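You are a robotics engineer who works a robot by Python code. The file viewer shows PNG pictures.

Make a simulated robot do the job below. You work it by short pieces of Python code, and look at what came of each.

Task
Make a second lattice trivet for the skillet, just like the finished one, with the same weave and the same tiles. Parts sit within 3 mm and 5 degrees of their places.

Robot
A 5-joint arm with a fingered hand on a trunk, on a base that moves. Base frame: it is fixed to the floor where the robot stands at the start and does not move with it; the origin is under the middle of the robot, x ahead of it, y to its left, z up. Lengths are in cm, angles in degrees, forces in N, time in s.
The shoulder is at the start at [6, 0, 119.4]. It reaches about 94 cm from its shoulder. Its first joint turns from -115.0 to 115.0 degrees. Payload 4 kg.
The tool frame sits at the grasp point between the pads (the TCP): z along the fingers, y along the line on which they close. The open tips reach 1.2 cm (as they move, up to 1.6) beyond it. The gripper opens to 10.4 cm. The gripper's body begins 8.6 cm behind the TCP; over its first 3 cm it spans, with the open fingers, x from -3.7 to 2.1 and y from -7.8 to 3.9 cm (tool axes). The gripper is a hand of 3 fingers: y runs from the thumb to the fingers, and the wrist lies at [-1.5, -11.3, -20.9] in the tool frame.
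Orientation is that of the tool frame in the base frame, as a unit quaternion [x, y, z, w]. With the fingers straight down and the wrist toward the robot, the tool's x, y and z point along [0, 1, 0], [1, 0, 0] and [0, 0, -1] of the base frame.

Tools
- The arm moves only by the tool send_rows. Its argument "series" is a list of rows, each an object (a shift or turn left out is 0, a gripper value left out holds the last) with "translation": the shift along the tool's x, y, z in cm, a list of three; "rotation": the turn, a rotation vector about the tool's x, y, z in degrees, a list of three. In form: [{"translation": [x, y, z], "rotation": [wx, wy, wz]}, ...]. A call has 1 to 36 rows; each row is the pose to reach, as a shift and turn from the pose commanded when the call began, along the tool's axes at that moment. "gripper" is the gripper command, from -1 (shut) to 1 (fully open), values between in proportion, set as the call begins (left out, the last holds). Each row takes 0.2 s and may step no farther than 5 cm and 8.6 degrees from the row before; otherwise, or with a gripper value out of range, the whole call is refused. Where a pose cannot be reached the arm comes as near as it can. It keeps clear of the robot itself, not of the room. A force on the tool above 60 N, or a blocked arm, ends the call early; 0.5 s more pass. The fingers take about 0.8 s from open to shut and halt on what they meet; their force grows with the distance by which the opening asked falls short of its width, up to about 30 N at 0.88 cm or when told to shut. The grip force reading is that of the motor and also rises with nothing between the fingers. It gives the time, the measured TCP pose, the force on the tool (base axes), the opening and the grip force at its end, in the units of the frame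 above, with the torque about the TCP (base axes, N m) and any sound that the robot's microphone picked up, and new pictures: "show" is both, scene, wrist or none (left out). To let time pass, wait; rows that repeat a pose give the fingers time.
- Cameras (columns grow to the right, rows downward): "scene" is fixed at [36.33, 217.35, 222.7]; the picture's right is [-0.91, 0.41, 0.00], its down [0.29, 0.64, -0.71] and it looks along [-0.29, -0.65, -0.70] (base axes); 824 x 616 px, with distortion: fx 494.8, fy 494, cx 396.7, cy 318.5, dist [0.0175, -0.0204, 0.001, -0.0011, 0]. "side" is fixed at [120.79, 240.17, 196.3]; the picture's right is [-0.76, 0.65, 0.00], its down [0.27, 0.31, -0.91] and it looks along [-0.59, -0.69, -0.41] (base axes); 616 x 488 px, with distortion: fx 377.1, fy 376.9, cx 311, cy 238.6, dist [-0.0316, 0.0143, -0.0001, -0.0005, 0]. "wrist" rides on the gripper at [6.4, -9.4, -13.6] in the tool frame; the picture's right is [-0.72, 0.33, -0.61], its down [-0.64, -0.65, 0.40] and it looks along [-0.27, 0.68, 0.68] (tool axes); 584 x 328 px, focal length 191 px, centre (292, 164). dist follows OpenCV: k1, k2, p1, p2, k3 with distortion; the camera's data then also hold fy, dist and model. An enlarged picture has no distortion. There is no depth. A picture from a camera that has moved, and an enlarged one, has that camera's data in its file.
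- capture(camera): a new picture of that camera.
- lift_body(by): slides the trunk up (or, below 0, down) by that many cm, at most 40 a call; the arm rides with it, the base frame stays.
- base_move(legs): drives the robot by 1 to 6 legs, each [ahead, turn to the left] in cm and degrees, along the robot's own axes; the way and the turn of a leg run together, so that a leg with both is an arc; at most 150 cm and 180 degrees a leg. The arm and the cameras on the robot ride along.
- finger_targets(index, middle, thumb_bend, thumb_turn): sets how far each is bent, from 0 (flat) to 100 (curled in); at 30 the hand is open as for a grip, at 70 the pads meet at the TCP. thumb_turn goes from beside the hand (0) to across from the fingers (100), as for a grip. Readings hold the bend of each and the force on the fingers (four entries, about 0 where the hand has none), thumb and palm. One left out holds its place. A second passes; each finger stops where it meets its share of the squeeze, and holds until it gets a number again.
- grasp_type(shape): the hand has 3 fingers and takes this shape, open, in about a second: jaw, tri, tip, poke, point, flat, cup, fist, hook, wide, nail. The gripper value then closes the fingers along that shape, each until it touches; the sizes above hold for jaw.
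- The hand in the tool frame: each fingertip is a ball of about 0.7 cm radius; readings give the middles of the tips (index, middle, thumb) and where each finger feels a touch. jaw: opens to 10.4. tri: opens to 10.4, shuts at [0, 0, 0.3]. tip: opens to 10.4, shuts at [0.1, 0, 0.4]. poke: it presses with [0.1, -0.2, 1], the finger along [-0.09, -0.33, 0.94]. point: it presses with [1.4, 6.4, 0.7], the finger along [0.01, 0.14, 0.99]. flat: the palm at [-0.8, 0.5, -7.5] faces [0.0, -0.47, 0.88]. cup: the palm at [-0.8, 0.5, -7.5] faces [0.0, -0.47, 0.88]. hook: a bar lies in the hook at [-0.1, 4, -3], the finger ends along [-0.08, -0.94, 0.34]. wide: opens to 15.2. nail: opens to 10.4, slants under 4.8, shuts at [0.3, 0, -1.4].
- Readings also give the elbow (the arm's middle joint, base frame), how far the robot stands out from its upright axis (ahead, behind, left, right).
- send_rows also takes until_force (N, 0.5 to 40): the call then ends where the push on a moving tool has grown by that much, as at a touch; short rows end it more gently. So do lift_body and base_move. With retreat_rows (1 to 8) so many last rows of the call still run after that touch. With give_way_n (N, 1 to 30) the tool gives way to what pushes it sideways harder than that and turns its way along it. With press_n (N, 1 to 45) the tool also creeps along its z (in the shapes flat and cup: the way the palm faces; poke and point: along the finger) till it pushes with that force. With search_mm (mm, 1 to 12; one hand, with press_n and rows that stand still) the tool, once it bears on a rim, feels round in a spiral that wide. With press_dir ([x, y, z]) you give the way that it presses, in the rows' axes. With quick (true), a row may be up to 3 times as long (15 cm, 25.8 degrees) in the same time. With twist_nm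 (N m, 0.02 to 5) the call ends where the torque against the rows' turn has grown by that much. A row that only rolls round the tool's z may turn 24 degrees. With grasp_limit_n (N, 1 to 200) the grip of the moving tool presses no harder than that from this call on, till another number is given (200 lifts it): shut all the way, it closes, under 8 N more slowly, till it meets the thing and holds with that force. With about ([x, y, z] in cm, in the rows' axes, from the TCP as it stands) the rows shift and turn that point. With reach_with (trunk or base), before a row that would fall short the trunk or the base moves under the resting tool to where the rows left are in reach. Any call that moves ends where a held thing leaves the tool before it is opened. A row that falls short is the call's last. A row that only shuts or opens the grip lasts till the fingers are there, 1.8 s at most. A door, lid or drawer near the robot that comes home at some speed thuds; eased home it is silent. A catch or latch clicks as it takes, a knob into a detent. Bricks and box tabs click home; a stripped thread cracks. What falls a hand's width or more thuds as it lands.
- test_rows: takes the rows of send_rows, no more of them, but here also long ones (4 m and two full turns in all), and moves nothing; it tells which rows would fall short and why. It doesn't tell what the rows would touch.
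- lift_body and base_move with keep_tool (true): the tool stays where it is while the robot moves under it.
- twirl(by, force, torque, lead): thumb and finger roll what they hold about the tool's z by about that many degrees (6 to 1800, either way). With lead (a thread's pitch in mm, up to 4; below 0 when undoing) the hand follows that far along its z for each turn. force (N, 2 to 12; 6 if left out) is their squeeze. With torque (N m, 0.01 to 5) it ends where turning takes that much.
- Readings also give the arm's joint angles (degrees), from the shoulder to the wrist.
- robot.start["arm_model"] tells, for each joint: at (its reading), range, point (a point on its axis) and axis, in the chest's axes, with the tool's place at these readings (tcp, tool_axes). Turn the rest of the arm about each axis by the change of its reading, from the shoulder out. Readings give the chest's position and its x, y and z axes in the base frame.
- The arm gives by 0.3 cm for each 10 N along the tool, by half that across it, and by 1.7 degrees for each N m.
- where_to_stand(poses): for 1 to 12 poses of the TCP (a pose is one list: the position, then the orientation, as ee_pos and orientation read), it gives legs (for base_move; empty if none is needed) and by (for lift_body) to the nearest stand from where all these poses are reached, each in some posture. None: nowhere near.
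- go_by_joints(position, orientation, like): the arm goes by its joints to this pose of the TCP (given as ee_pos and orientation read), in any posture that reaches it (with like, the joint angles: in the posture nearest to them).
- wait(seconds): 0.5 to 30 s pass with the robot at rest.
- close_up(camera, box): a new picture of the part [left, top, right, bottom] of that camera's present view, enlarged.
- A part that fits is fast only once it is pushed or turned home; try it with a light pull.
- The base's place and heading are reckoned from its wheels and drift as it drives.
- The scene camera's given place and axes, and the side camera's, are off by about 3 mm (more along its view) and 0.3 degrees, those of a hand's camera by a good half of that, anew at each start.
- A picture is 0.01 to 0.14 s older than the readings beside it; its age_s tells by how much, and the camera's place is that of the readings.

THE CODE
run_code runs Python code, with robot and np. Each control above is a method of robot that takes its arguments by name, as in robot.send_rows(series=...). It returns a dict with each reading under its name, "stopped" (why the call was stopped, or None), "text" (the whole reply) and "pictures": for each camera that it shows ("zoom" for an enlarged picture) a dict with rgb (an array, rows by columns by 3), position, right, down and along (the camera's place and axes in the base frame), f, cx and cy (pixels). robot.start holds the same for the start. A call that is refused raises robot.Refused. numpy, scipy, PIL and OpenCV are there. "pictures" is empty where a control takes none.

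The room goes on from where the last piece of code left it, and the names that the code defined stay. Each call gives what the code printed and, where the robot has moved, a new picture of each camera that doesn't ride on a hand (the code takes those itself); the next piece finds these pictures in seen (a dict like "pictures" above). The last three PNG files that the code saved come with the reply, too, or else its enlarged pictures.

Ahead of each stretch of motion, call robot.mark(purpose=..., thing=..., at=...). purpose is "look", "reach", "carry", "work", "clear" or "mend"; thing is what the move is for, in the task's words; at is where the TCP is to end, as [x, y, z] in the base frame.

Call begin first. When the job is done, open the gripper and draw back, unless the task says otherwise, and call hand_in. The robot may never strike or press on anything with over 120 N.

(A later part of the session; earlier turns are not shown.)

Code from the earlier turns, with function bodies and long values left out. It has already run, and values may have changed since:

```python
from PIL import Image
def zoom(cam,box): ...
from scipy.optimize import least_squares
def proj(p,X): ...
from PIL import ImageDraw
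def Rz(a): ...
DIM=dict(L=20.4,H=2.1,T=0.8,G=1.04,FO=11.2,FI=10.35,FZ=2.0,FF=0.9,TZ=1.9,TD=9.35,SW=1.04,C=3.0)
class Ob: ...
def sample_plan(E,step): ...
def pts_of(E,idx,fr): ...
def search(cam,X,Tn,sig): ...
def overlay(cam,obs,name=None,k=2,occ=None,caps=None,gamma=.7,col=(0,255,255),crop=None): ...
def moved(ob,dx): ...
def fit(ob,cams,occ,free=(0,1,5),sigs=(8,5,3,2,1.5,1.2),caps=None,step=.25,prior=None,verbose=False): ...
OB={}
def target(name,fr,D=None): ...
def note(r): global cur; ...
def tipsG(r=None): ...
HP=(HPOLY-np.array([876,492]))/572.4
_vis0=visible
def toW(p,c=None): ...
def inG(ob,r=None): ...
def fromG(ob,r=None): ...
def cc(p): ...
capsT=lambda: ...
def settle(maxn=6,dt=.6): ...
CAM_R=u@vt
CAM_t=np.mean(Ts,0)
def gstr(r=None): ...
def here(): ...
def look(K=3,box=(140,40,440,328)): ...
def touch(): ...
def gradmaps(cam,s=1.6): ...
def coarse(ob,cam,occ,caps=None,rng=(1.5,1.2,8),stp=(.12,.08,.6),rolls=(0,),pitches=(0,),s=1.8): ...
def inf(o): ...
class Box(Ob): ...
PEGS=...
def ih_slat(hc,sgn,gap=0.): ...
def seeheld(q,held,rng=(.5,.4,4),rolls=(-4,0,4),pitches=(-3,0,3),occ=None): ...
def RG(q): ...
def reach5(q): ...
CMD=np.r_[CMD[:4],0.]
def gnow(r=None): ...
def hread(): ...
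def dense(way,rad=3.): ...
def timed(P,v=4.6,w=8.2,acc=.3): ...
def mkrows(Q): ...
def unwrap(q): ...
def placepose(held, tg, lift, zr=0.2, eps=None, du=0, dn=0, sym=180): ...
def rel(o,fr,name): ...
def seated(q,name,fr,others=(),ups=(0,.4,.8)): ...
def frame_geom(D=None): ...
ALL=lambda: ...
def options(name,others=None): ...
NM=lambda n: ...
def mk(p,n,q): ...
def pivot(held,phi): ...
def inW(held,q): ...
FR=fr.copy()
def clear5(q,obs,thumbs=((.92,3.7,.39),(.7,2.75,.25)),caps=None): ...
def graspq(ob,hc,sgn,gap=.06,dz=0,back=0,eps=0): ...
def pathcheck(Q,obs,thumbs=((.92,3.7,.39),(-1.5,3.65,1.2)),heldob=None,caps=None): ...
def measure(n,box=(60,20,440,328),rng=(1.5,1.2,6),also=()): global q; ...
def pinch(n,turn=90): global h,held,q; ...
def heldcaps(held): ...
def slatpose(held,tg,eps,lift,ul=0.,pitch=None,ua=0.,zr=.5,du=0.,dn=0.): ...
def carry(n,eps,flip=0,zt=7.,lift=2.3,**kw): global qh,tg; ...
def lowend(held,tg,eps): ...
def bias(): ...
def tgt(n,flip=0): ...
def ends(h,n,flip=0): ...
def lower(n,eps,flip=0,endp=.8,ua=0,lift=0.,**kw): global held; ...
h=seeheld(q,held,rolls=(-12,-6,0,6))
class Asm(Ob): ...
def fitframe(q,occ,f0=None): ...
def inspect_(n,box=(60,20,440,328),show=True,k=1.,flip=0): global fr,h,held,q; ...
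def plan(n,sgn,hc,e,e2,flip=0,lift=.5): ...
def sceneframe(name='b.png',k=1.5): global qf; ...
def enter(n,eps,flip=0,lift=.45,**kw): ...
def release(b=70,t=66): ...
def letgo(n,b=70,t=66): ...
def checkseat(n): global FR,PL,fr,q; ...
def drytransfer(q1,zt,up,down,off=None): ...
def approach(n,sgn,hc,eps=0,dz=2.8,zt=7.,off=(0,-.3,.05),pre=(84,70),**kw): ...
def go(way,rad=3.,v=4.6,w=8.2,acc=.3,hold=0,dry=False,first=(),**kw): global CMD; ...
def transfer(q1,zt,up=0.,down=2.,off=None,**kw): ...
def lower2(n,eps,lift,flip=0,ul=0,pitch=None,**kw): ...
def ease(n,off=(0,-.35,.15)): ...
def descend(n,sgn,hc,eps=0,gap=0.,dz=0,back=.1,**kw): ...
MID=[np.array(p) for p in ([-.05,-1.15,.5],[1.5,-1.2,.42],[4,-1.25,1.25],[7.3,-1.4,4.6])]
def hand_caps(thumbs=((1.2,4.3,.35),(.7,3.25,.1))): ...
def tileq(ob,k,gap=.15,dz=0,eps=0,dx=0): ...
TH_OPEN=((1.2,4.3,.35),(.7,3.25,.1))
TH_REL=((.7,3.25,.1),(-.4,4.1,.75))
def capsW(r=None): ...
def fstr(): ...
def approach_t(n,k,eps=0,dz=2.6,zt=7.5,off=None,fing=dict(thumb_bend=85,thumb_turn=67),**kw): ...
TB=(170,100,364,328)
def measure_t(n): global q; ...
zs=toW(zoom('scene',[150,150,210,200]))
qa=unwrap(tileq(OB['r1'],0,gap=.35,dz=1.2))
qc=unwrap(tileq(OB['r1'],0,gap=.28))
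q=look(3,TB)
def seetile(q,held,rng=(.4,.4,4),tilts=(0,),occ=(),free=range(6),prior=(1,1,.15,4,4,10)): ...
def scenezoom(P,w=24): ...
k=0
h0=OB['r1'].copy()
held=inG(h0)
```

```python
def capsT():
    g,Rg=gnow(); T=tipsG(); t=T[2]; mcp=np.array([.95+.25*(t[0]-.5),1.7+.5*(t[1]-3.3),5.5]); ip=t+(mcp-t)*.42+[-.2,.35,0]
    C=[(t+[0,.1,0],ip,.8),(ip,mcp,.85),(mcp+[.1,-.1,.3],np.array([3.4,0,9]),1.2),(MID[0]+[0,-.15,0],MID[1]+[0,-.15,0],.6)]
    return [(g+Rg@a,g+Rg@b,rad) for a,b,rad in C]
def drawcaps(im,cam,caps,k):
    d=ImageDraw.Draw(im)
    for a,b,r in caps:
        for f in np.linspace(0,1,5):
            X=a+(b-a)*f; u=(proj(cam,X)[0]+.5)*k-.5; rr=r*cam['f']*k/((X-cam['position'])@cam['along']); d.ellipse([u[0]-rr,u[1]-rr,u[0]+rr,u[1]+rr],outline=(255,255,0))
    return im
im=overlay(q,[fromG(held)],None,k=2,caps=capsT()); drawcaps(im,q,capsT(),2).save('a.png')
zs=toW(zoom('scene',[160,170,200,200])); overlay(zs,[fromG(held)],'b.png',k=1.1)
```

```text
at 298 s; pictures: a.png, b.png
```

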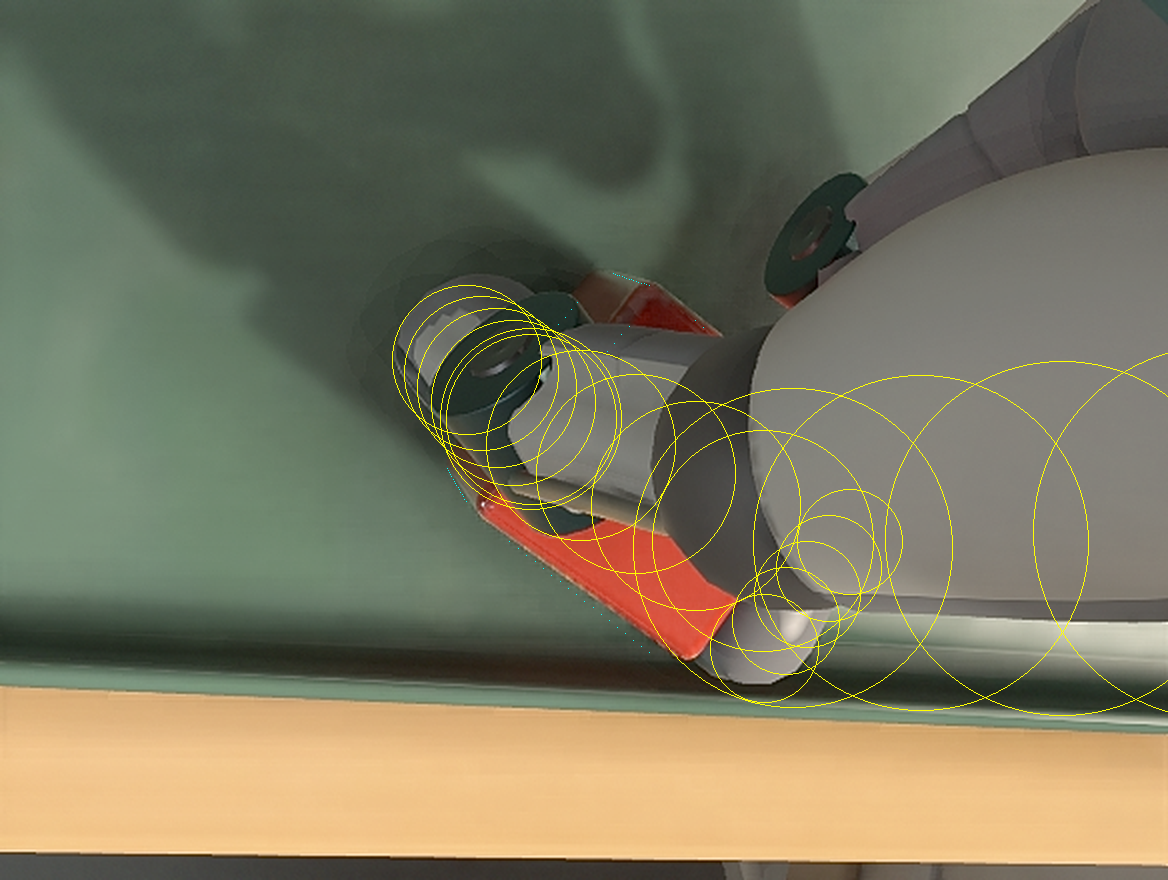

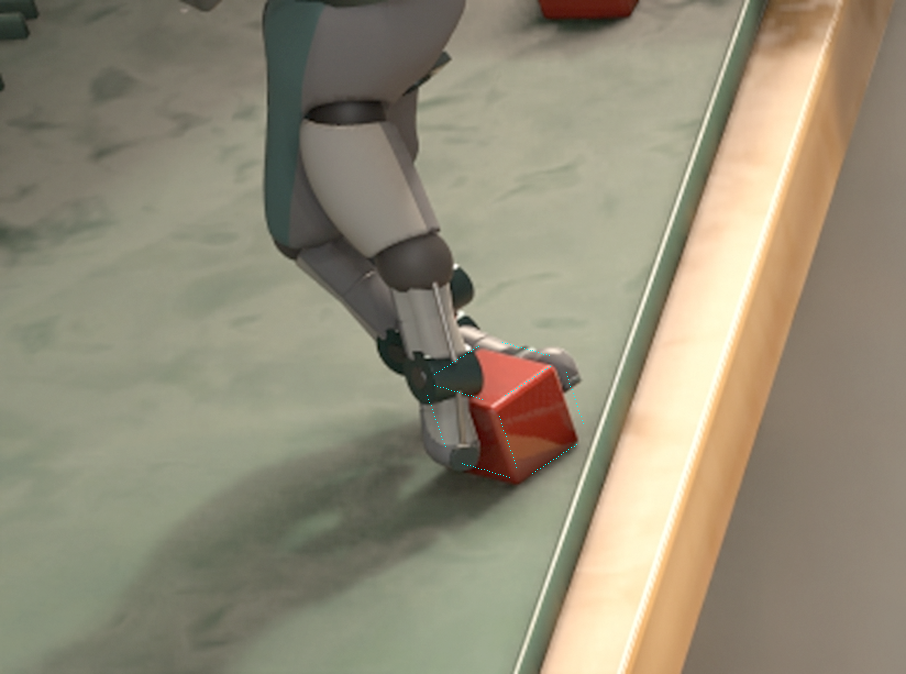

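```python
import inspect
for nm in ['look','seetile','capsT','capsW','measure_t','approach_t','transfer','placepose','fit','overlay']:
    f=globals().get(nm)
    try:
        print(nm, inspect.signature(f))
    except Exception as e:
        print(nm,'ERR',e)
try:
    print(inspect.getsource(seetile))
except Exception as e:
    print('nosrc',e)
print(CMD, held)
```

```text
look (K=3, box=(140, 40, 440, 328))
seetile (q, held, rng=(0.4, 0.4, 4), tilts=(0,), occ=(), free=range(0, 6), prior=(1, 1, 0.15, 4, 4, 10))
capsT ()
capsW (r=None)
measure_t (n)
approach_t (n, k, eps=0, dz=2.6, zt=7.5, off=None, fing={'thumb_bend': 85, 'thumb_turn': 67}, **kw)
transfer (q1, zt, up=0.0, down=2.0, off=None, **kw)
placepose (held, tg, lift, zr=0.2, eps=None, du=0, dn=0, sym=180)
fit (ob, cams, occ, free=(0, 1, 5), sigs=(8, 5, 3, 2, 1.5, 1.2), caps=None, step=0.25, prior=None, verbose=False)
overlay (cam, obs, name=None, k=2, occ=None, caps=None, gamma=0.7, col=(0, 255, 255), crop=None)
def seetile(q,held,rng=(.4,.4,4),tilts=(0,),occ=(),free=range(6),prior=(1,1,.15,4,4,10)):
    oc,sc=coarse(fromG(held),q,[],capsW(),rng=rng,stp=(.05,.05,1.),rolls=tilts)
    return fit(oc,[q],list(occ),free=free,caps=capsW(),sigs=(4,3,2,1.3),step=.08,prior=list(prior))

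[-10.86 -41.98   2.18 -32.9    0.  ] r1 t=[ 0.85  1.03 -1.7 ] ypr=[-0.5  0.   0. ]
at 298 s; pictures: none, as the robot has not moved
```

```python
q=look(4,(180,110,366,260))
im=overlay(q,[fromG(held)],None,k=1.6,caps=None)
d=ImageDraw.Draw(im); pts=[tuple((np.array([x*q['f']+q['cx'],y*q['f']+q['cy']])+.5)*1.6-.5) for x,y in HP]; d.line(pts+[pts[0]],fill=(255,0,255))
drawcaps(im,q,capsT(),1.6); im.save('a.png'); print(im.size,q['f'],q['cx'],q['cy'])
Image.fromarray((255*(q['rgb']/255.)**.7).astype(np.uint8)).resize(im.size,Image.LANCZOS).save('b.png')
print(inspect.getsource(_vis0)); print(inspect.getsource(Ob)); print(CAM_t,CAM_R)
```

```text
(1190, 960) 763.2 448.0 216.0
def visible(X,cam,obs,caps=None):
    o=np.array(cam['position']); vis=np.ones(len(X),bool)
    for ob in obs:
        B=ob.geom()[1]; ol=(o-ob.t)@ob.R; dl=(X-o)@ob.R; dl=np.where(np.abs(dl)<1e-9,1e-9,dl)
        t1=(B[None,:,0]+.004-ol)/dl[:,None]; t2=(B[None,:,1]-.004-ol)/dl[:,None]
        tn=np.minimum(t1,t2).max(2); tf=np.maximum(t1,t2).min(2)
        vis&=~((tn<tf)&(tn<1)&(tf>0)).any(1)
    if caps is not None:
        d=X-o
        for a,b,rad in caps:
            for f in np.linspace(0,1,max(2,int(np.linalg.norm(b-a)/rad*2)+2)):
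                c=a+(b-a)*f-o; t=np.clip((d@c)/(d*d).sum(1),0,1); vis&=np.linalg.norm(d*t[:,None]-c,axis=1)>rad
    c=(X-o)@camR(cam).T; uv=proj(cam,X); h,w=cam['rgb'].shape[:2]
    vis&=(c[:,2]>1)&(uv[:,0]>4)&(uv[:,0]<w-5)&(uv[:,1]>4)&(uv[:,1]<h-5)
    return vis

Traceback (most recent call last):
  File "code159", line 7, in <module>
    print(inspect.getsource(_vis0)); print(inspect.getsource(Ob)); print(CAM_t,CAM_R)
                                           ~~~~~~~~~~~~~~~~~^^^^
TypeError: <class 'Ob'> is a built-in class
at 298 s; pictures: a.png, b.png
```

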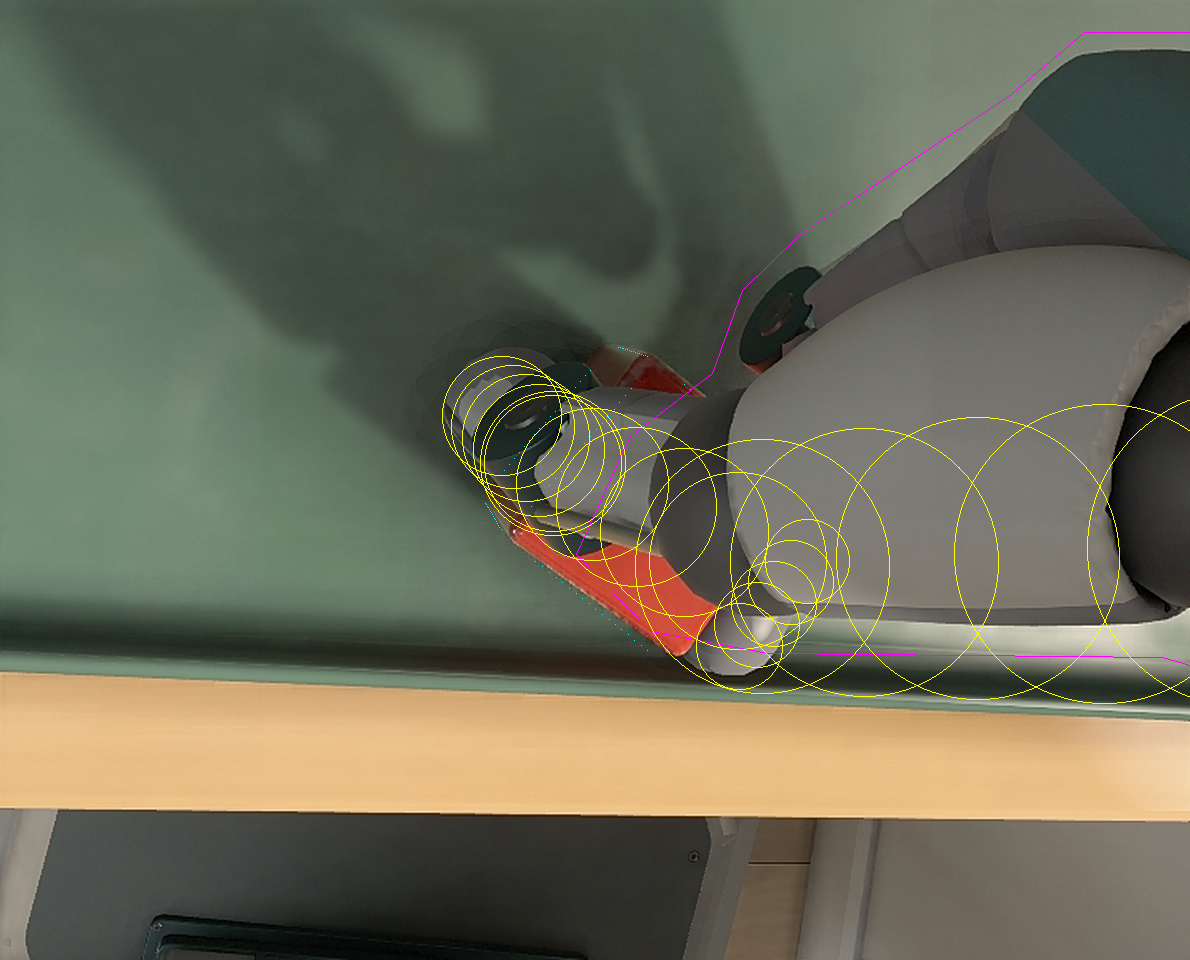

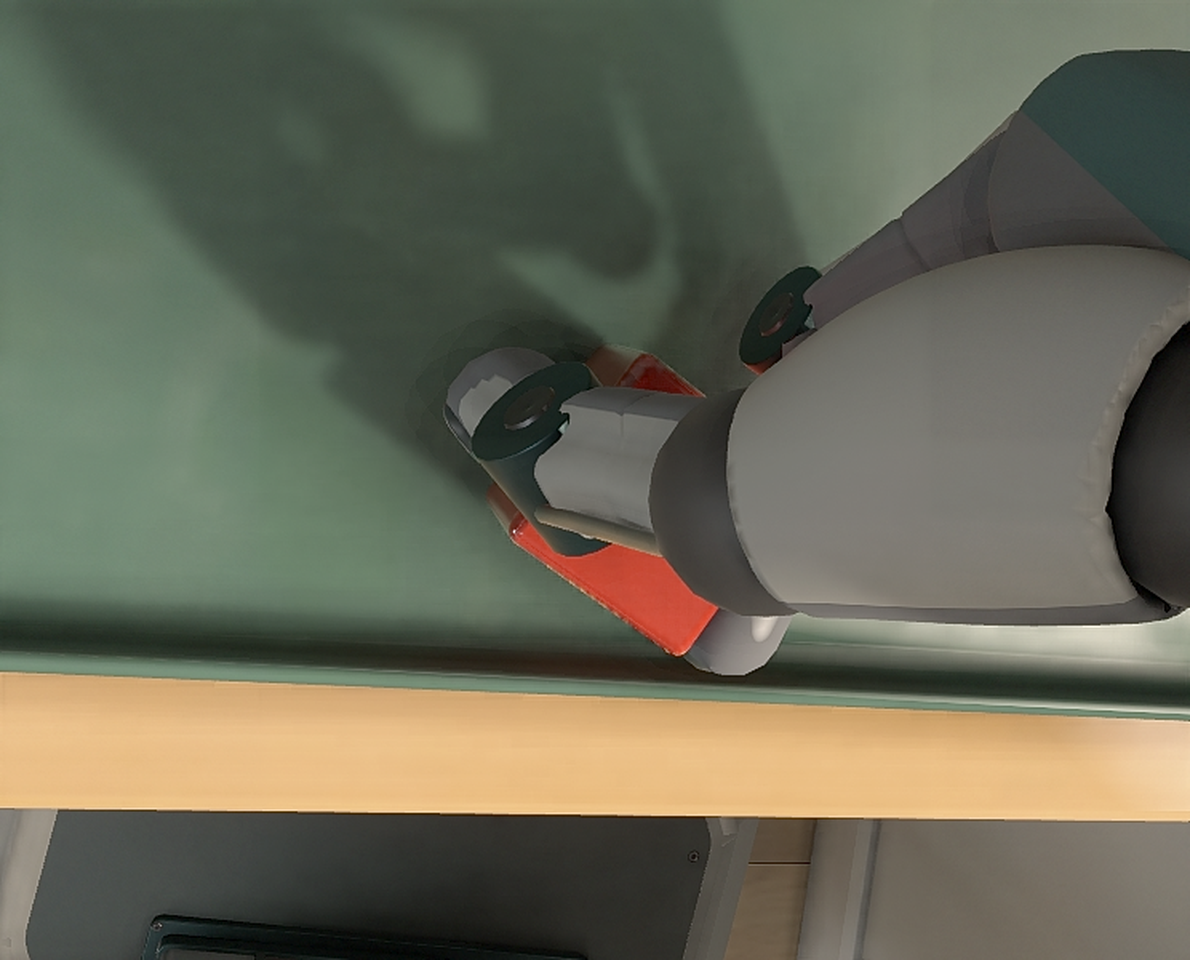

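```python
_p=np.array([(440,410),(448,371),(478,346),(520,341),(552,352),(589,356),(600,383),(630,381),(700,389),(738,381),(735,345),(760,290),(805,260),(825,262),(900,208),(1020,102),(1080,48),(1400,40),(1400,640),(800,622),(760,625),(714,614),(684,595),(658,562),(612,552),(580,563),(551,554),(515,519),(485,479),(465,454)],float)
HPT=(((_p+.5)/1.6-.5)-[448.,216.])/763.2
def visible(X,cam,obs,caps=None):
    v=_vis0(X,cam,obs,caps)
    if cam.get('hand'):
        P_=cam.get('poly',HP)
        uv=(proj(cam,X)-[cam['cx'],cam['cy']])/cam['f']; x,y=uv.T; ins=np.zeros(len(X),bool)
        for (x1,y1),(x2,y2) in zip(P_,np.roll(P_,-1,0)):
            ins^=((y1>y)!=(y2>y))&(x<(x2-x1)*(y-y1)/(y2-y1+1e-12)+x1)
        v&=~ins
    return v
def lookT():
    q=look(4,(200,130,346,240)); q['poly']=HPT; return q
def seetile(q,held,rng=(.4,.4,7),tilts=(0,),occ=(),free=range(6),prior=(1,1,.15,4,4,10)):
    oc,sc=coarse(fromG(held),q,[],None,rng=rng,stp=(.04,.04,1.),rolls=tilts)
    return fit(oc,[q],list(occ),free=free,caps=None,sigs=(4,3,2,1.3),step=.06,prior=list(prior))
q=lookT()
o3=seetile(q,held,free=(0,1,5)); print(inG(o3),inf(o3),o3.info['sd'].round(3))
o6=seetile(q,held); print(inG(o6),inf(o6),o6.info['sd'].round(3))
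overlay(q,[o3],'a.png',k=2.4); overlay(q,[o6],'b.png',k=2.4)
```

```text
r1 t=[ 0.92  0.89 -1.7 ] ypr=[4.85 0.   0.  ] n 92/107 inl 0.73 med 0.30 [0.01 0.01 0.42]
r1 t=[ 0.85  0.91 -1.73] ypr=[2.7  1.84 1.91] n 92/108 inl 0.95 med 0.18 [0.01 0.02 0.07 1.61 0.32 0.34]
at 298 s; pictures: a.png, b.png
```

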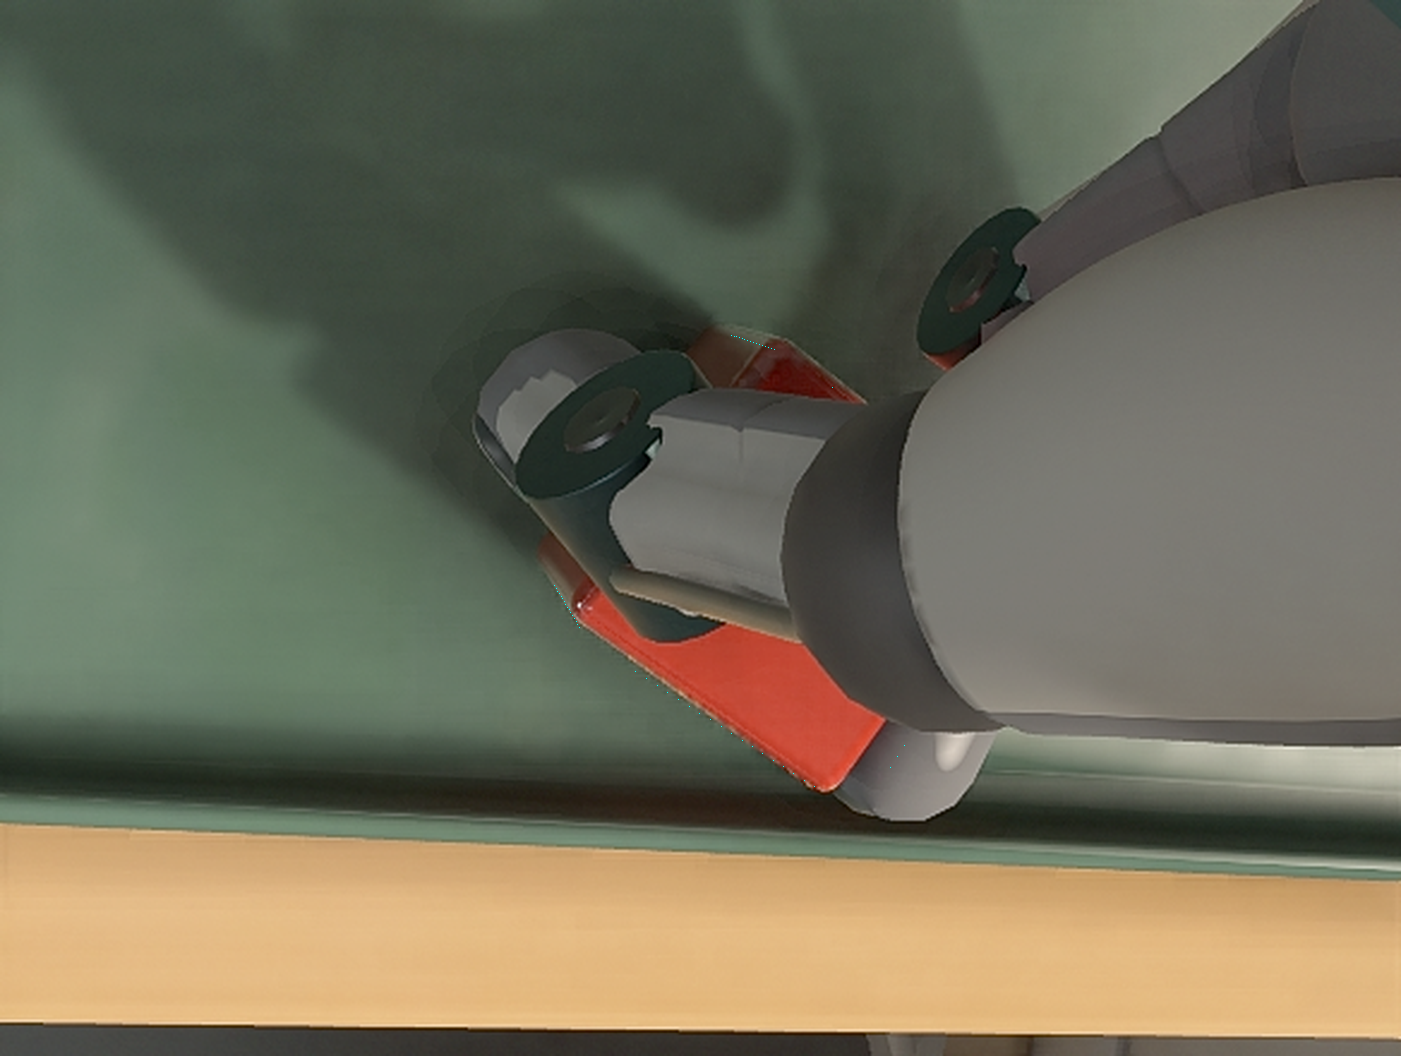

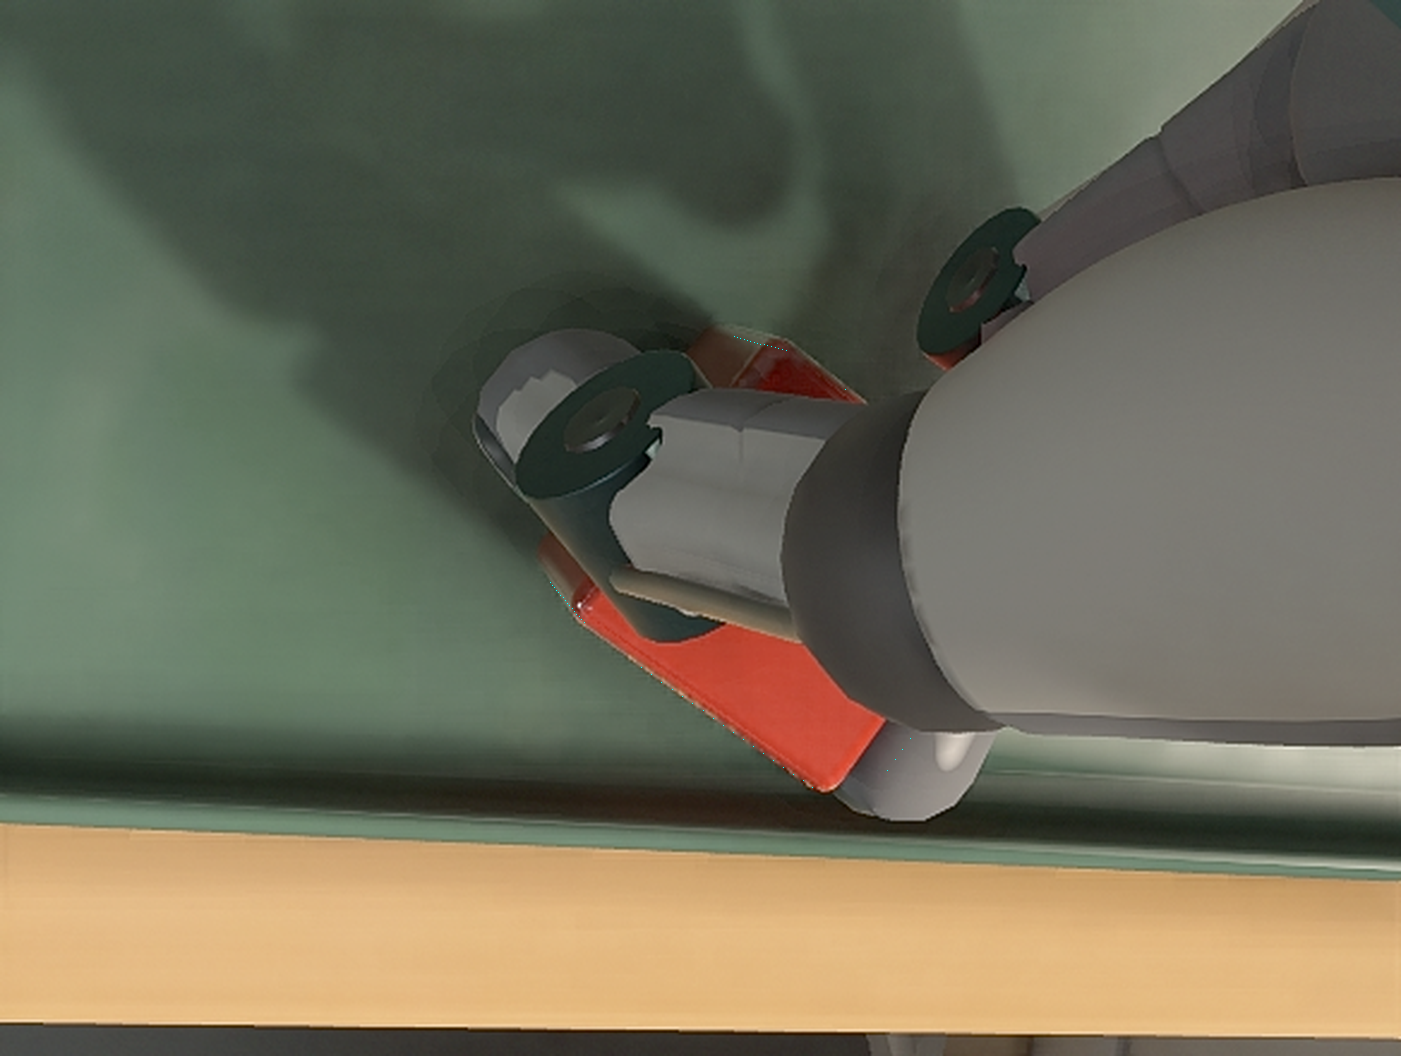

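```python
def ov2(cam,obs,name=None,k=3,crop=None,hidden=True,gamma=.7,occ=None,caps=None,cols=((0,255,255),)):
    im=Image.fromarray((255*(cam['rgb']/255.)**gamma).astype(np.uint8)); im=im.resize((int(im.width*k),int(im.height*k)),Image.LANCZOS); d=ImageDraw.Draw(im)
    for j,ob in enumerate(obs):
        E=ob.geom()[0]; X,_=pts_of(E,*sample_plan(E,.1)); X=X@ob.R.T+ob.t
        v=visible(X,cam,occ if occ is not None else [ob],caps); c=cols[j%len(cols)]
        for u,vv in zip((proj(cam,X)+.5)*k-.5,v):
            if vv: d.ellipse([u[0]-1.3,u[1]-1.3,u[0]+1.3,u[1]+1.3],fill=c)
            elif hidden: d.ellipse([u[0]-.8,u[1]-.8,u[0]+.8,u[1]+.8],fill=(255,255,0))
    if crop is not None:
        if isinstance(crop,(int,float)):
            c=(proj(cam,obs[0].t+obs[0].R@[0,0,1.4])[0]+.5)*k; crop=(int(c[0]-crop),int(c[1]-crop),int(c[0]+crop),int(c[1]+crop))
        im=im.crop(crop)
    if name: im.save(name)
    return im
ov2(q,[o6],'a.png',k=5,crop=560)
c=proj(toW(robot.capture(camera='scene')['pictures']['scene']),o6.t+[0,0,1.4])[0]; print(c)
qs=toW(zoom('scene',[int(c[0])-14,int(c[1])-12,int(c[0])+14,int(c[1])+12])); print(qs['rgb'].shape)
ov2(qs,[o6],'b.png',k=1.5,hidden=False)
print(o6.geom()[0])
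```

```text
[184.22 189.41]
(613, 824, 3)
[[[-1.19 -1.49  0.  ]
  [ 1.19 -1.49  0.  ]]

 [[-1.49 -1.19  0.  ]
  [-1.49  1.19  0.  ]]

 [[-1.19  1.49  0.  ]
  [ 1.19  1.49  0.  ]]

 [[ 1.49 -1.19  0.  ]
  [ 1.49  1.19  0.  ]]

 [[-1.19 -1.49  2.76]
  [ 1.19 -1.49  2.76]]

 [[-1.49 -1.19  2.76]
  [-1.49  1.19  2.76]]

 [[-1.19  1.49  2.76]
  [ 1.19  1.49  2.76]]

 [[ 1.49 -1.19  2.76]
  [ 1.49  1.19  2.76]]

 [[-1.49 -1.49  0.28]
  [-1.49 -1.49  2.48]]

 [[-1.49  1.49  0.28]
  [-1.49  1.49  2.48]]

 [[ 1.49 -1.49  0.28]
  [ 1.49 -1.49  2.48]]

 [[ 1.49  1.49  0.28]
  [ 1.49  1.49  2.48]]]
at 298 s; pictures: a.png, b.png
```

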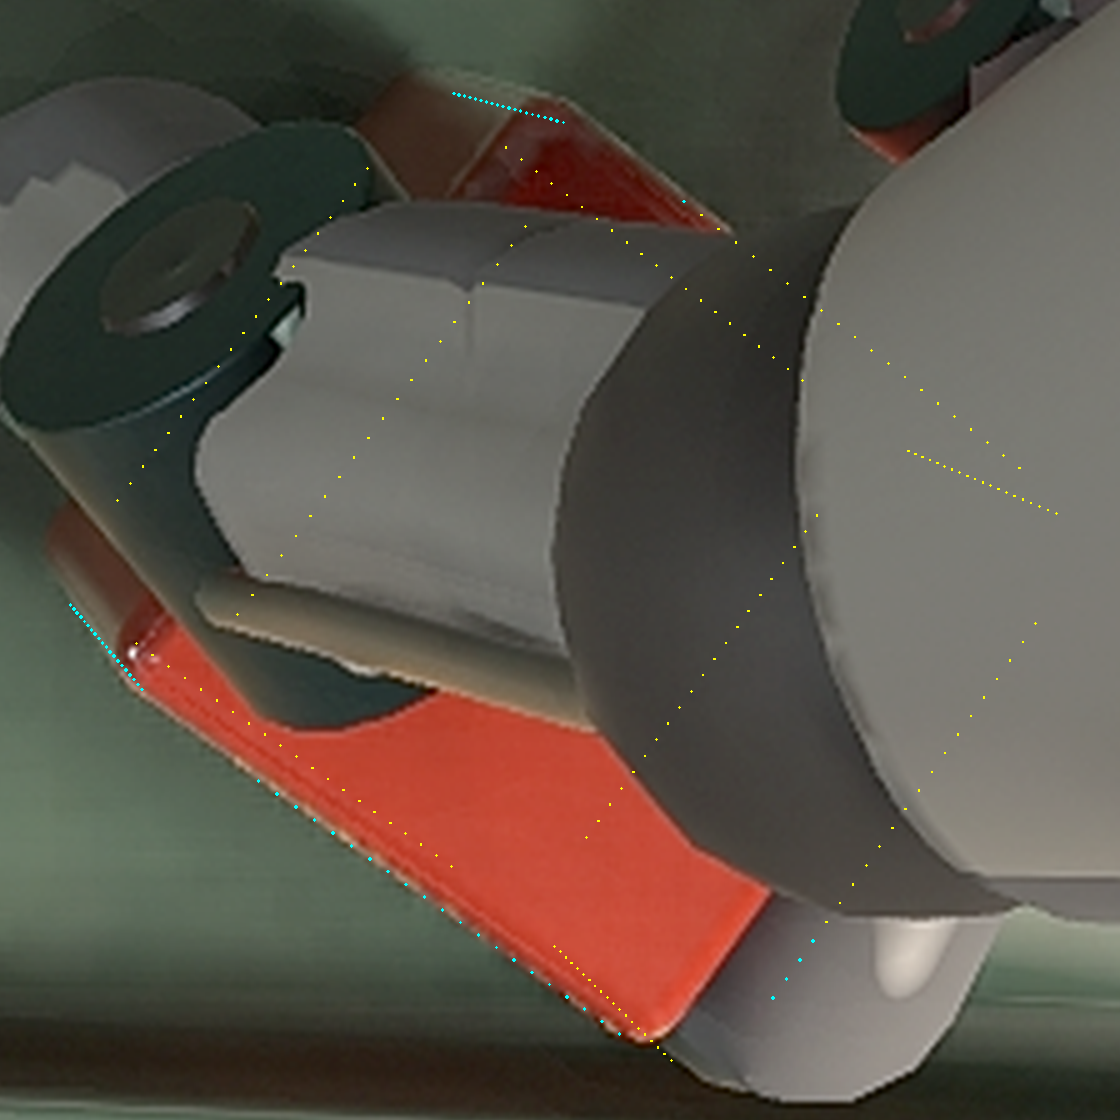

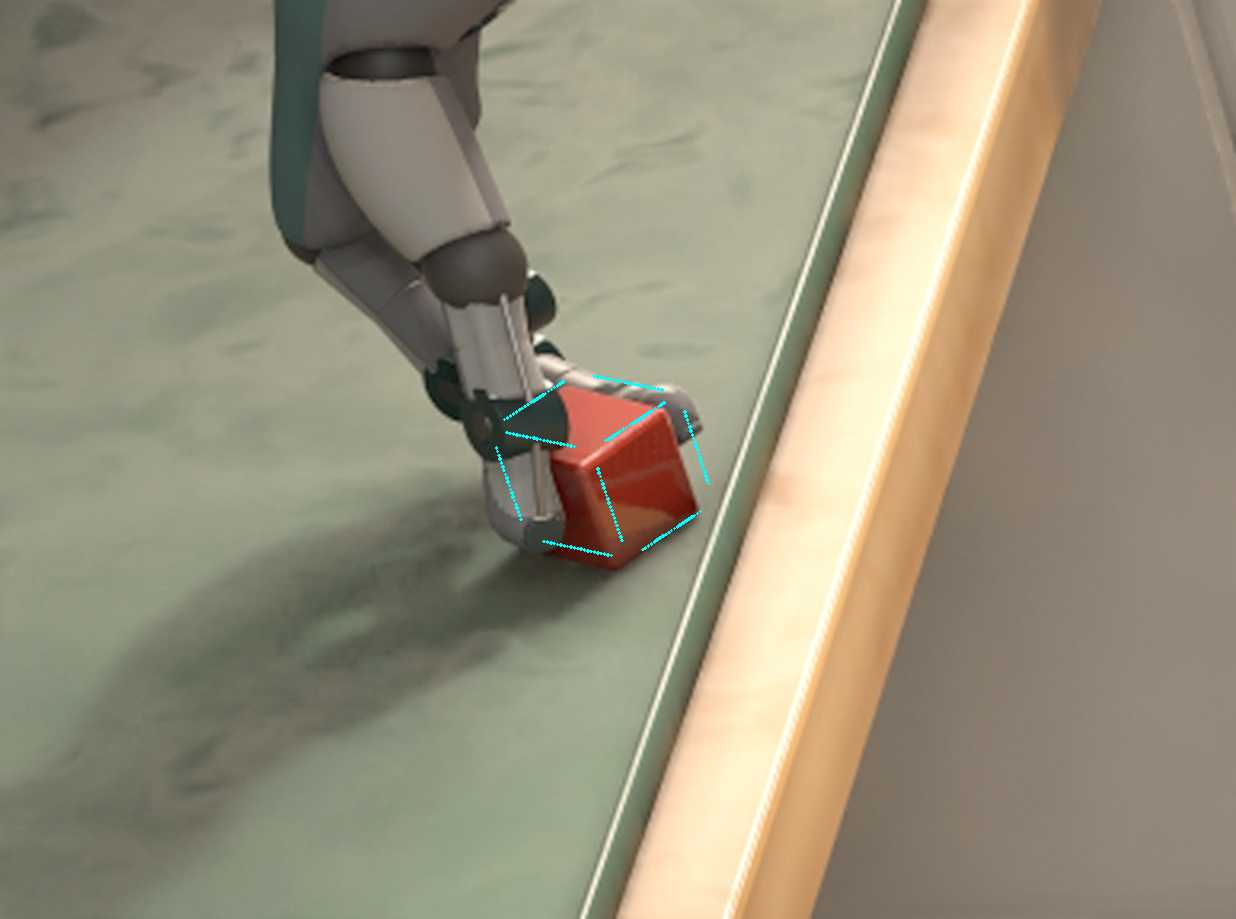

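```python
TD_=dict(C=3.0,H=2.8,r=.15)
def tile_sil(o,cam,step=.1,D=None,cut=.1):
    D=D or TD_; r=D['r']; h=np.array([D['C']/2-r,D['C']/2-r,D['H']/2-r]); c0=np.array([0,0,D['H']/2]); C=(np.array(cam['position'])-o.t)@o.R-c0; X=[];T=[];I=[]
    for ax in range(3):
        a,b=[i for i in range(3) if i!=ax]
        for sa in (-1,1):
            for sb in (-1,1):
                d=np.array([C[a]-sa*h[a],C[b]-sb*h[b]]); L=np.hypot(*d); th=np.arctan2(d[1],d[0])
                for s in (-1,1):
                    an=th+s*np.arccos(r/L); n=np.array([np.cos(an),np.sin(an)])
                    if n[0]*sa>=0 and n[1]*sb>=0:
                        u=np.arange(-h[ax]+cut,h[ax]-cut+1e-6,step*(1.8 if ax==2 and cam.get('hand') else 1)); P=np.zeros((len(u),3)); P[:,ax]=u; P[:,a]=sa*h[a]+r*n[0]; P[:,b]=sb*h[b]+r*n[1]
                        X.append(P+c0); t=np.zeros((len(u),3)); t[:,ax]=1; T.append(t); I.append(np.full(len(u),ax*4+(sa>0)*2+(sb>0)))
    return np.concatenate(X),np.concatenate(T),np.concatenate(I)
def fitT(ob,cams,occ=(),free=(0,1,5),sigs=(4,3,2,1.3),caps=None,prior=None,D=None,step=.06):
    free=list(free); o=ob.copy(); tot=np.zeros(6); occ=[a for a in occ if a.name!=ob.name]
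    for sig in sigs:
        dat=[]
        for cam in cams:
            Xl,Tl,I=tile_sil(o,cam,step,D); X=Xl@o.R.T+o.t; v=visible(X,cam,occ,caps)
            if v.sum()<3: continue
            m,n,w=search(cam,X[v],Tl[v]@o.R.T,sig); dat.append((cam,Xl[v],m,n,w,I[v]))
        def f(z):
            dx=np.zeros(6); dx[free]=z; a=moved(ob,dx)
            return np.concatenate([((proj(cam,xl@a.R.T+a.t)-m)*n).sum(1)*np.sqrt(w) for cam,xl,m,n,w,_ in dat]+[z/(np.array(prior)[free] if prior is not None else 50.)])
        s=least_squares(f,tot[free],loss='cauchy',f_scale=max(.5,sig*.4)); tot[free]=s.x; o=moved(ob,tot)
    w=np.concatenate([d[4] for d in dat]); r=s.fun[:len(w)]/np.sqrt(w+1e-9); good=w>.3; I=np.concatenate([d[5] for d in dat])
    o.info=dict(n=int(good.sum()),of=len(w),inl=float((np.abs(r[good])<1).mean()),med=float(np.median(np.abs(r[good]))),d=tot.copy(),sd=np.sqrt(np.diag(np.linalg.pinv(s.jac.T@s.jac))),
                edges={int(i):(int((good&(I==i)).sum()),round(float(np.median(r[good&(I==i)])),2)) for i in set(I[good])})
    return o
def coarseT(ob,cam,occ=(),caps=None,rng=(.6,.6,8),stp=(.04,.04,1.),s=1.6):
    Gm=gradmaps(cam,s); best=(-1,None); h,w=Gm.shape[:2]; occ=[a for a in occ if a.name!=ob.name]
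    U,N=[a.ravel() for a in np.meshgrid(np.arange(-rng[0],rng[0]+1e-6,stp[0]),np.arange(-rng[1],rng[1]+1e-6,stp[1]))]
    P_=cam.get('poly',HP) if cam.get('hand') else None; M=Image.new('L',(w,h),255)
    if P_ is not None: ImageDraw.Draw(M).polygon([(x*cam['f']+cam['cx'],y*cam['f']+cam['cy']) for x,y in P_],fill=0)
    M=np.array(M)>0
    for yw in np.arange(-rng[2],rng[2]+1e-6,stp[2]):
        o=ob.copy(); o.R=Rz(yw)@o.R; Xl,Tl,I=tile_sil(o,cam,.12); X=Xl@o.R.T+o.t; v=_vis0(X,cam,occ,caps); X=X[v]
        uv=proj(cam,X); t=proj(cam,X+Tl[v]@o.R.T*.02)-uv; t/=np.linalg.norm(t,axis=1,keepdims=True); n=np.c_[-t[:,1],t[:,0]]
        Ry=Rz(o.yaw()); sh=np.outer(U,Ry[:,0])+np.outer(N,Ry[:,1]); p=np.round(proj(cam,(X[None]+sh[:,None]).reshape(-1,3))).astype(int).reshape(len(U),-1,2)
        iy,ix=np.clip(p[...,1],0,h-1),np.clip(p[...,0],0,w-1); gm=Gm[iy,ix]
        a=gm[...,0]*n[:,0]**2+2*gm[...,1]*n[:,0]*n[:,1]+gm[...,2]*n[:,1]**2; b=gm[...,0]+gm[...,2]-a
        sc=(np.clip(np.sqrt(np.maximum(a,0))-np.sqrt(np.maximum(b,0)),0,.025)*M[iy,ix]).mean(1); j=sc.argmax()
        if sc[j]>best[0]: oo=o.copy(); oo.t=o.t+sh[j]; best=(sc[j],oo)
    return best[1],best[0]
def ovT(cam,o,name=None,k=4,crop=450,occ=(),caps=None,gamma=.7,im=None):
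    if im is None:
        im=Image.fromarray((255*(cam['rgb']/255.)**gamma).astype(np.uint8)); im=im.resize((int(im.width*k),int(im.height*k)),Image.LANCZOS)
    d=ImageDraw.Draw(im); X=tile_sil(o,cam,.1)[0]@o.R.T+o.t; v=visible(X,cam,[a for a in occ if a.name!=o.name],caps)
    for u,vv in zip((proj(cam,X)+.5)*k-.5,v): d.ellipse([u[0]-1.3,u[1]-1.3,u[0]+1.3,u[1]+1.3],fill=(0,255,255) if vv else (255,255,0))
    if crop: c=(proj(cam,o.t+o.R@[0,0,1.4])[0]+.5)*k; im=im.crop((int(c[0]-crop),int(c[1]-crop),int(c[0]+crop),int(c[1]+crop)))
    if name: im.save(name)
    return im
oc,sc=coarseT(fromG(held),q); print(inG(oc),sc)
for D in (dict(C=3.0,H=2.8,r=.15),dict(C=2.9,H=2.8,r=.15),dict(C=3.0,H=2.8,r=.25),dict(C=2.9,H=2.7,r=.1),dict(C=3.0,H=2.6,r=.15)):
    o3=fitT(oc,[q],D=D); print(D,inG(o3),inf(o3),o3.info['edges'])
    o6=fitT(o3,[q],free=range(6),prior=(1,1,1,4,4,10),D=D); print('   ',inG(o6),inf(o6),o6.info['sd'].round(2),o6.info['edges'])
o3=fitT(oc,[q]); ovT(q,o3,'a.png',k=5,crop=600); ovT(qs,o3,'b.png',k=3,crop=400)
```

```text
r1 t=[ 0.93  1.04 -1.7 ] ypr=[5.5 0.  0. ] 0.010596824836015942
{'C': 3.0, 'H': 2.8, 'r': 0.15} r1 t=[ 0.93  1.12 -1.7 ] ypr=[2.58 0.   0.  ] n 102/107 inl 0.98 med 0.19 {1: (9, -0.0), 2: (1, -0.81), 5: (42, 0.01), 7: (10, 0.48), 9: (22, 0.1), 11: (18, 0.48)}
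    r1 t=[ 0.93  1.14 -1.74] ypr=[ 2.55 -0.17  0.86] n 104/107 inl 0.95 med 0.15 [0.01 0.02 0.03 1.09 0.32 0.26] {1: (9, -0.06), 2: (2, -1.15), 5: (42, -0.02), 7: (10, 0.14), 9: (22, -0.04), 11: (19, 0.19)}
{'C': 2.9, 'H': 2.8, 'r': 0.15} r1 t=[ 0.88  1.07 -1.7 ] ypr=[2.41 0.   0.  ] n 88/102 inl 0.89 med 0.29 {1: (9, -0.06), 2: (1, 1.66), 5: (41, 0.18), 7: (3, -0.07), 9: (17, 0.21), 11: (17, 0.59)}
    r1 t=[ 0.95  0.97 -1.74] ypr=[ 2.83 -1.51 -2.04] n 94/104 inl 0.85 med 0.26 [0.01 0.02 0.06 1.31 0.39 0.32] {1: (9, -0.03), 5: (41, 0.05), 7: (5, 0.03), 9: (22, 0.22), 11: (17, 0.07)}
{'C': 3.0, 'H': 2.8, 'r': 0.25} r1 t=[ 0.92  1.09 -1.7 ] ypr=[2.58 0.   0.  ] n 85/95 inl 0.69 med 0.33 {1: (7, -0.22), 2: (1, 1.48), 5: (39, 0.12), 7: (8, -0.35), 9: (20, -1.48), 11: (10, 1.65)}
    r1 t=[ 0.86  1.03 -1.61] ypr=[ 2.79  1.78 -3.04] n 92/96 inl 0.95 med 0.12 [0.01 0.02 0.04 1.06 0.3  0.29] {1: (7, 0.02), 5: (39, 0.03), 7: (10, -0.06), 9: (20, -0.0), 11: (16, -0.36)}
{'C': 2.9, 'H': 2.7, 'r': 0.1} r1 t=[ 0.88  1.04 -1.7 ] ypr=[2.18 0.   0.  ] n 94/104 inl 0.89 med 0.41 {1: (10, -0.07), 5: (42, 0.19), 7: (3, -0.28), 9: (22, 0.07), 11: (17, 0.42)}
    r1 t=[ 0.85  1.18 -1.7 ] ypr=[2.16 0.45 4.12] n 97/103 inl 0.93 med 0.18 [0.01 0.02 0.06 1.26 0.34 0.29] {1: (10, 0.03), 2: (2, -0.02), 5: (42, 0.08), 7: (2, -0.2), 9: (22, 0.22), 11: (19, -0.04)}
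{'C': 3.0, 'H': 2.6, 'r': 0.15} r1 t=[ 0.91  1.05 -1.7 ] ypr=[2.75 0.   0.  ] n 90/102 inl 0.82 med 0.30 {1: (9, -0.28), 2: (2, 0.28), 5: (42, 0.01), 7: (9, -1.46), 9: (20, -0.3), 11: (8, 1.62)}
    r1 t=[ 0.87  0.97 -1.61] ypr=[ 2.5   1.43 -3.23] n 94/103 inl 0.94 med 0.27 [0.01 0.02 0.05 1.02 0.35 0.34] {1: (9, 0.18), 5: (42, 0.23), 7: (10, -0.73), 9: (20, 0.13), 11: (13, -0.66)}
at 298 s; pictures: a.png, b.png
```

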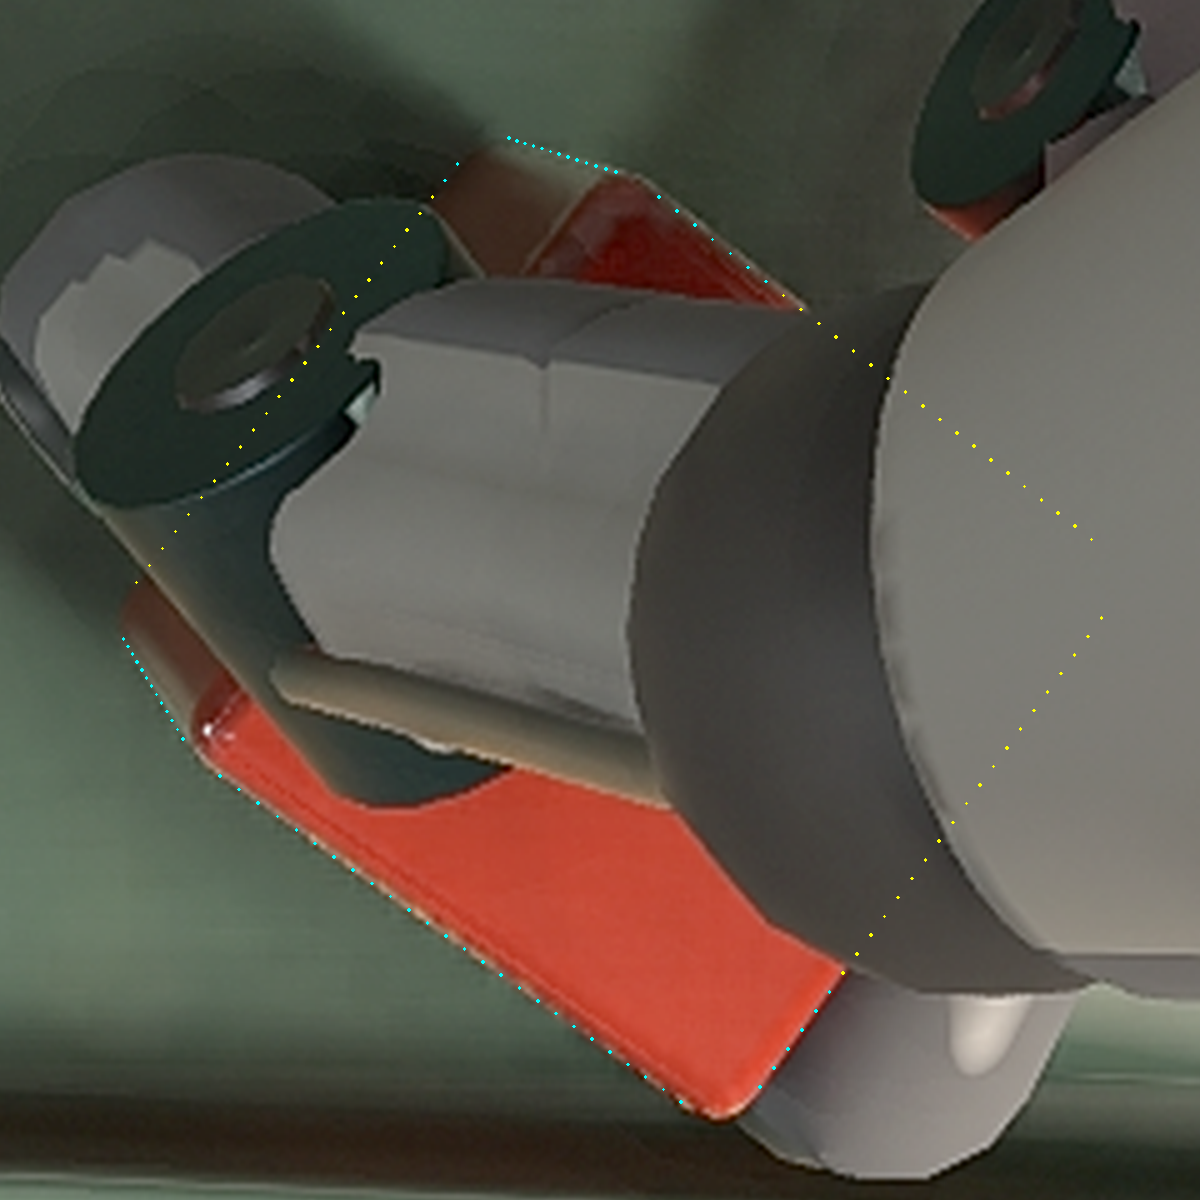

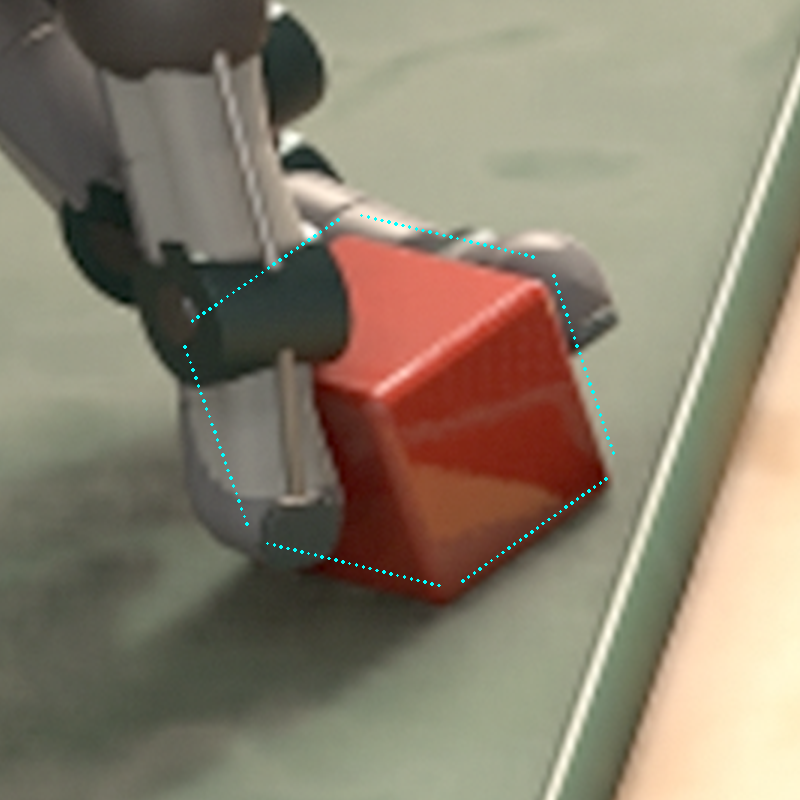

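```python
held=inG(o3); OB.pop('r1'); DIM['C']=3.0; DIM['CH']=2.8
def seetile(q,held,rng=(.45,.45,8),free=range(6),prior=(1,1,.06,3,3,10)):
    oc,sc=coarseT(fromG(held),q,rng=rng); o=fitT(oc,[q]); return fitT(o,[q],free=free,prior=prior)
PSI_HINT=0.
cell=(2,2); tg=target(cell,FR); qh,oh=placepose(held,tg,2.7,sym=90,eps=0); qp,op=placepose(held,tg,.8,sym=90,eps=0); print(qh,qp,reach5(qp))
print(clear5(qp,ALL(),thumbs=((.51,3.3,.09),)), TH_REL, TH_OPEN)
Q=drytransfer(qh,6.8,1.5,.3); print(len(Q),pathcheck(Q[3:],ALL()+PEGS,caps=heldcaps(held)),pathcheck(Q[3:],ALL()+PEGS,((.51,3.3,.09),)))
print(Q[:6].round(2))
```

```text
[ 0.39 -2.92  5.53 -3.9   0.  ] [ 0.39 -2.92  3.63 -3.9   0.  ] (np.float64(61.566064454541035), np.float64(46.69386029553678), np.float64(42.79684431530919))
[(-0.18, 'D3', [0.5, 3.3, 0.1]), (0.2, 'D2', [1.6, -1.1, 0.5]), (0.46, 'L3', [0.2, 3.6, -0.0])] ((0.7, 3.25, 0.1), (-0.4, 4.1, 0.75)) ((1.2, 4.3, 0.35), (0.7, 3.25, 0.1))
14 (0.75, 'D2', [-0.1, -0.0, -1.3], 10) (1.72, 'D3', [0.5, 3.3, 0.1], 10)
[[-10.86 -41.98   2.97 -32.9    0.  ]
 [-10.74 -41.56   5.01 -32.59   0.  ]
 [ -9.89 -38.61   6.49 -30.39   0.  ]
 [ -8.65 -34.31   6.8  -27.2    0.  ]
 [ -7.39 -29.93   6.8  -23.96   0.  ]
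 [ -6.13 -25.56   6.8  -20.71   0.  ]]
at 298 s; pictures: none, as the robot has not moved
```

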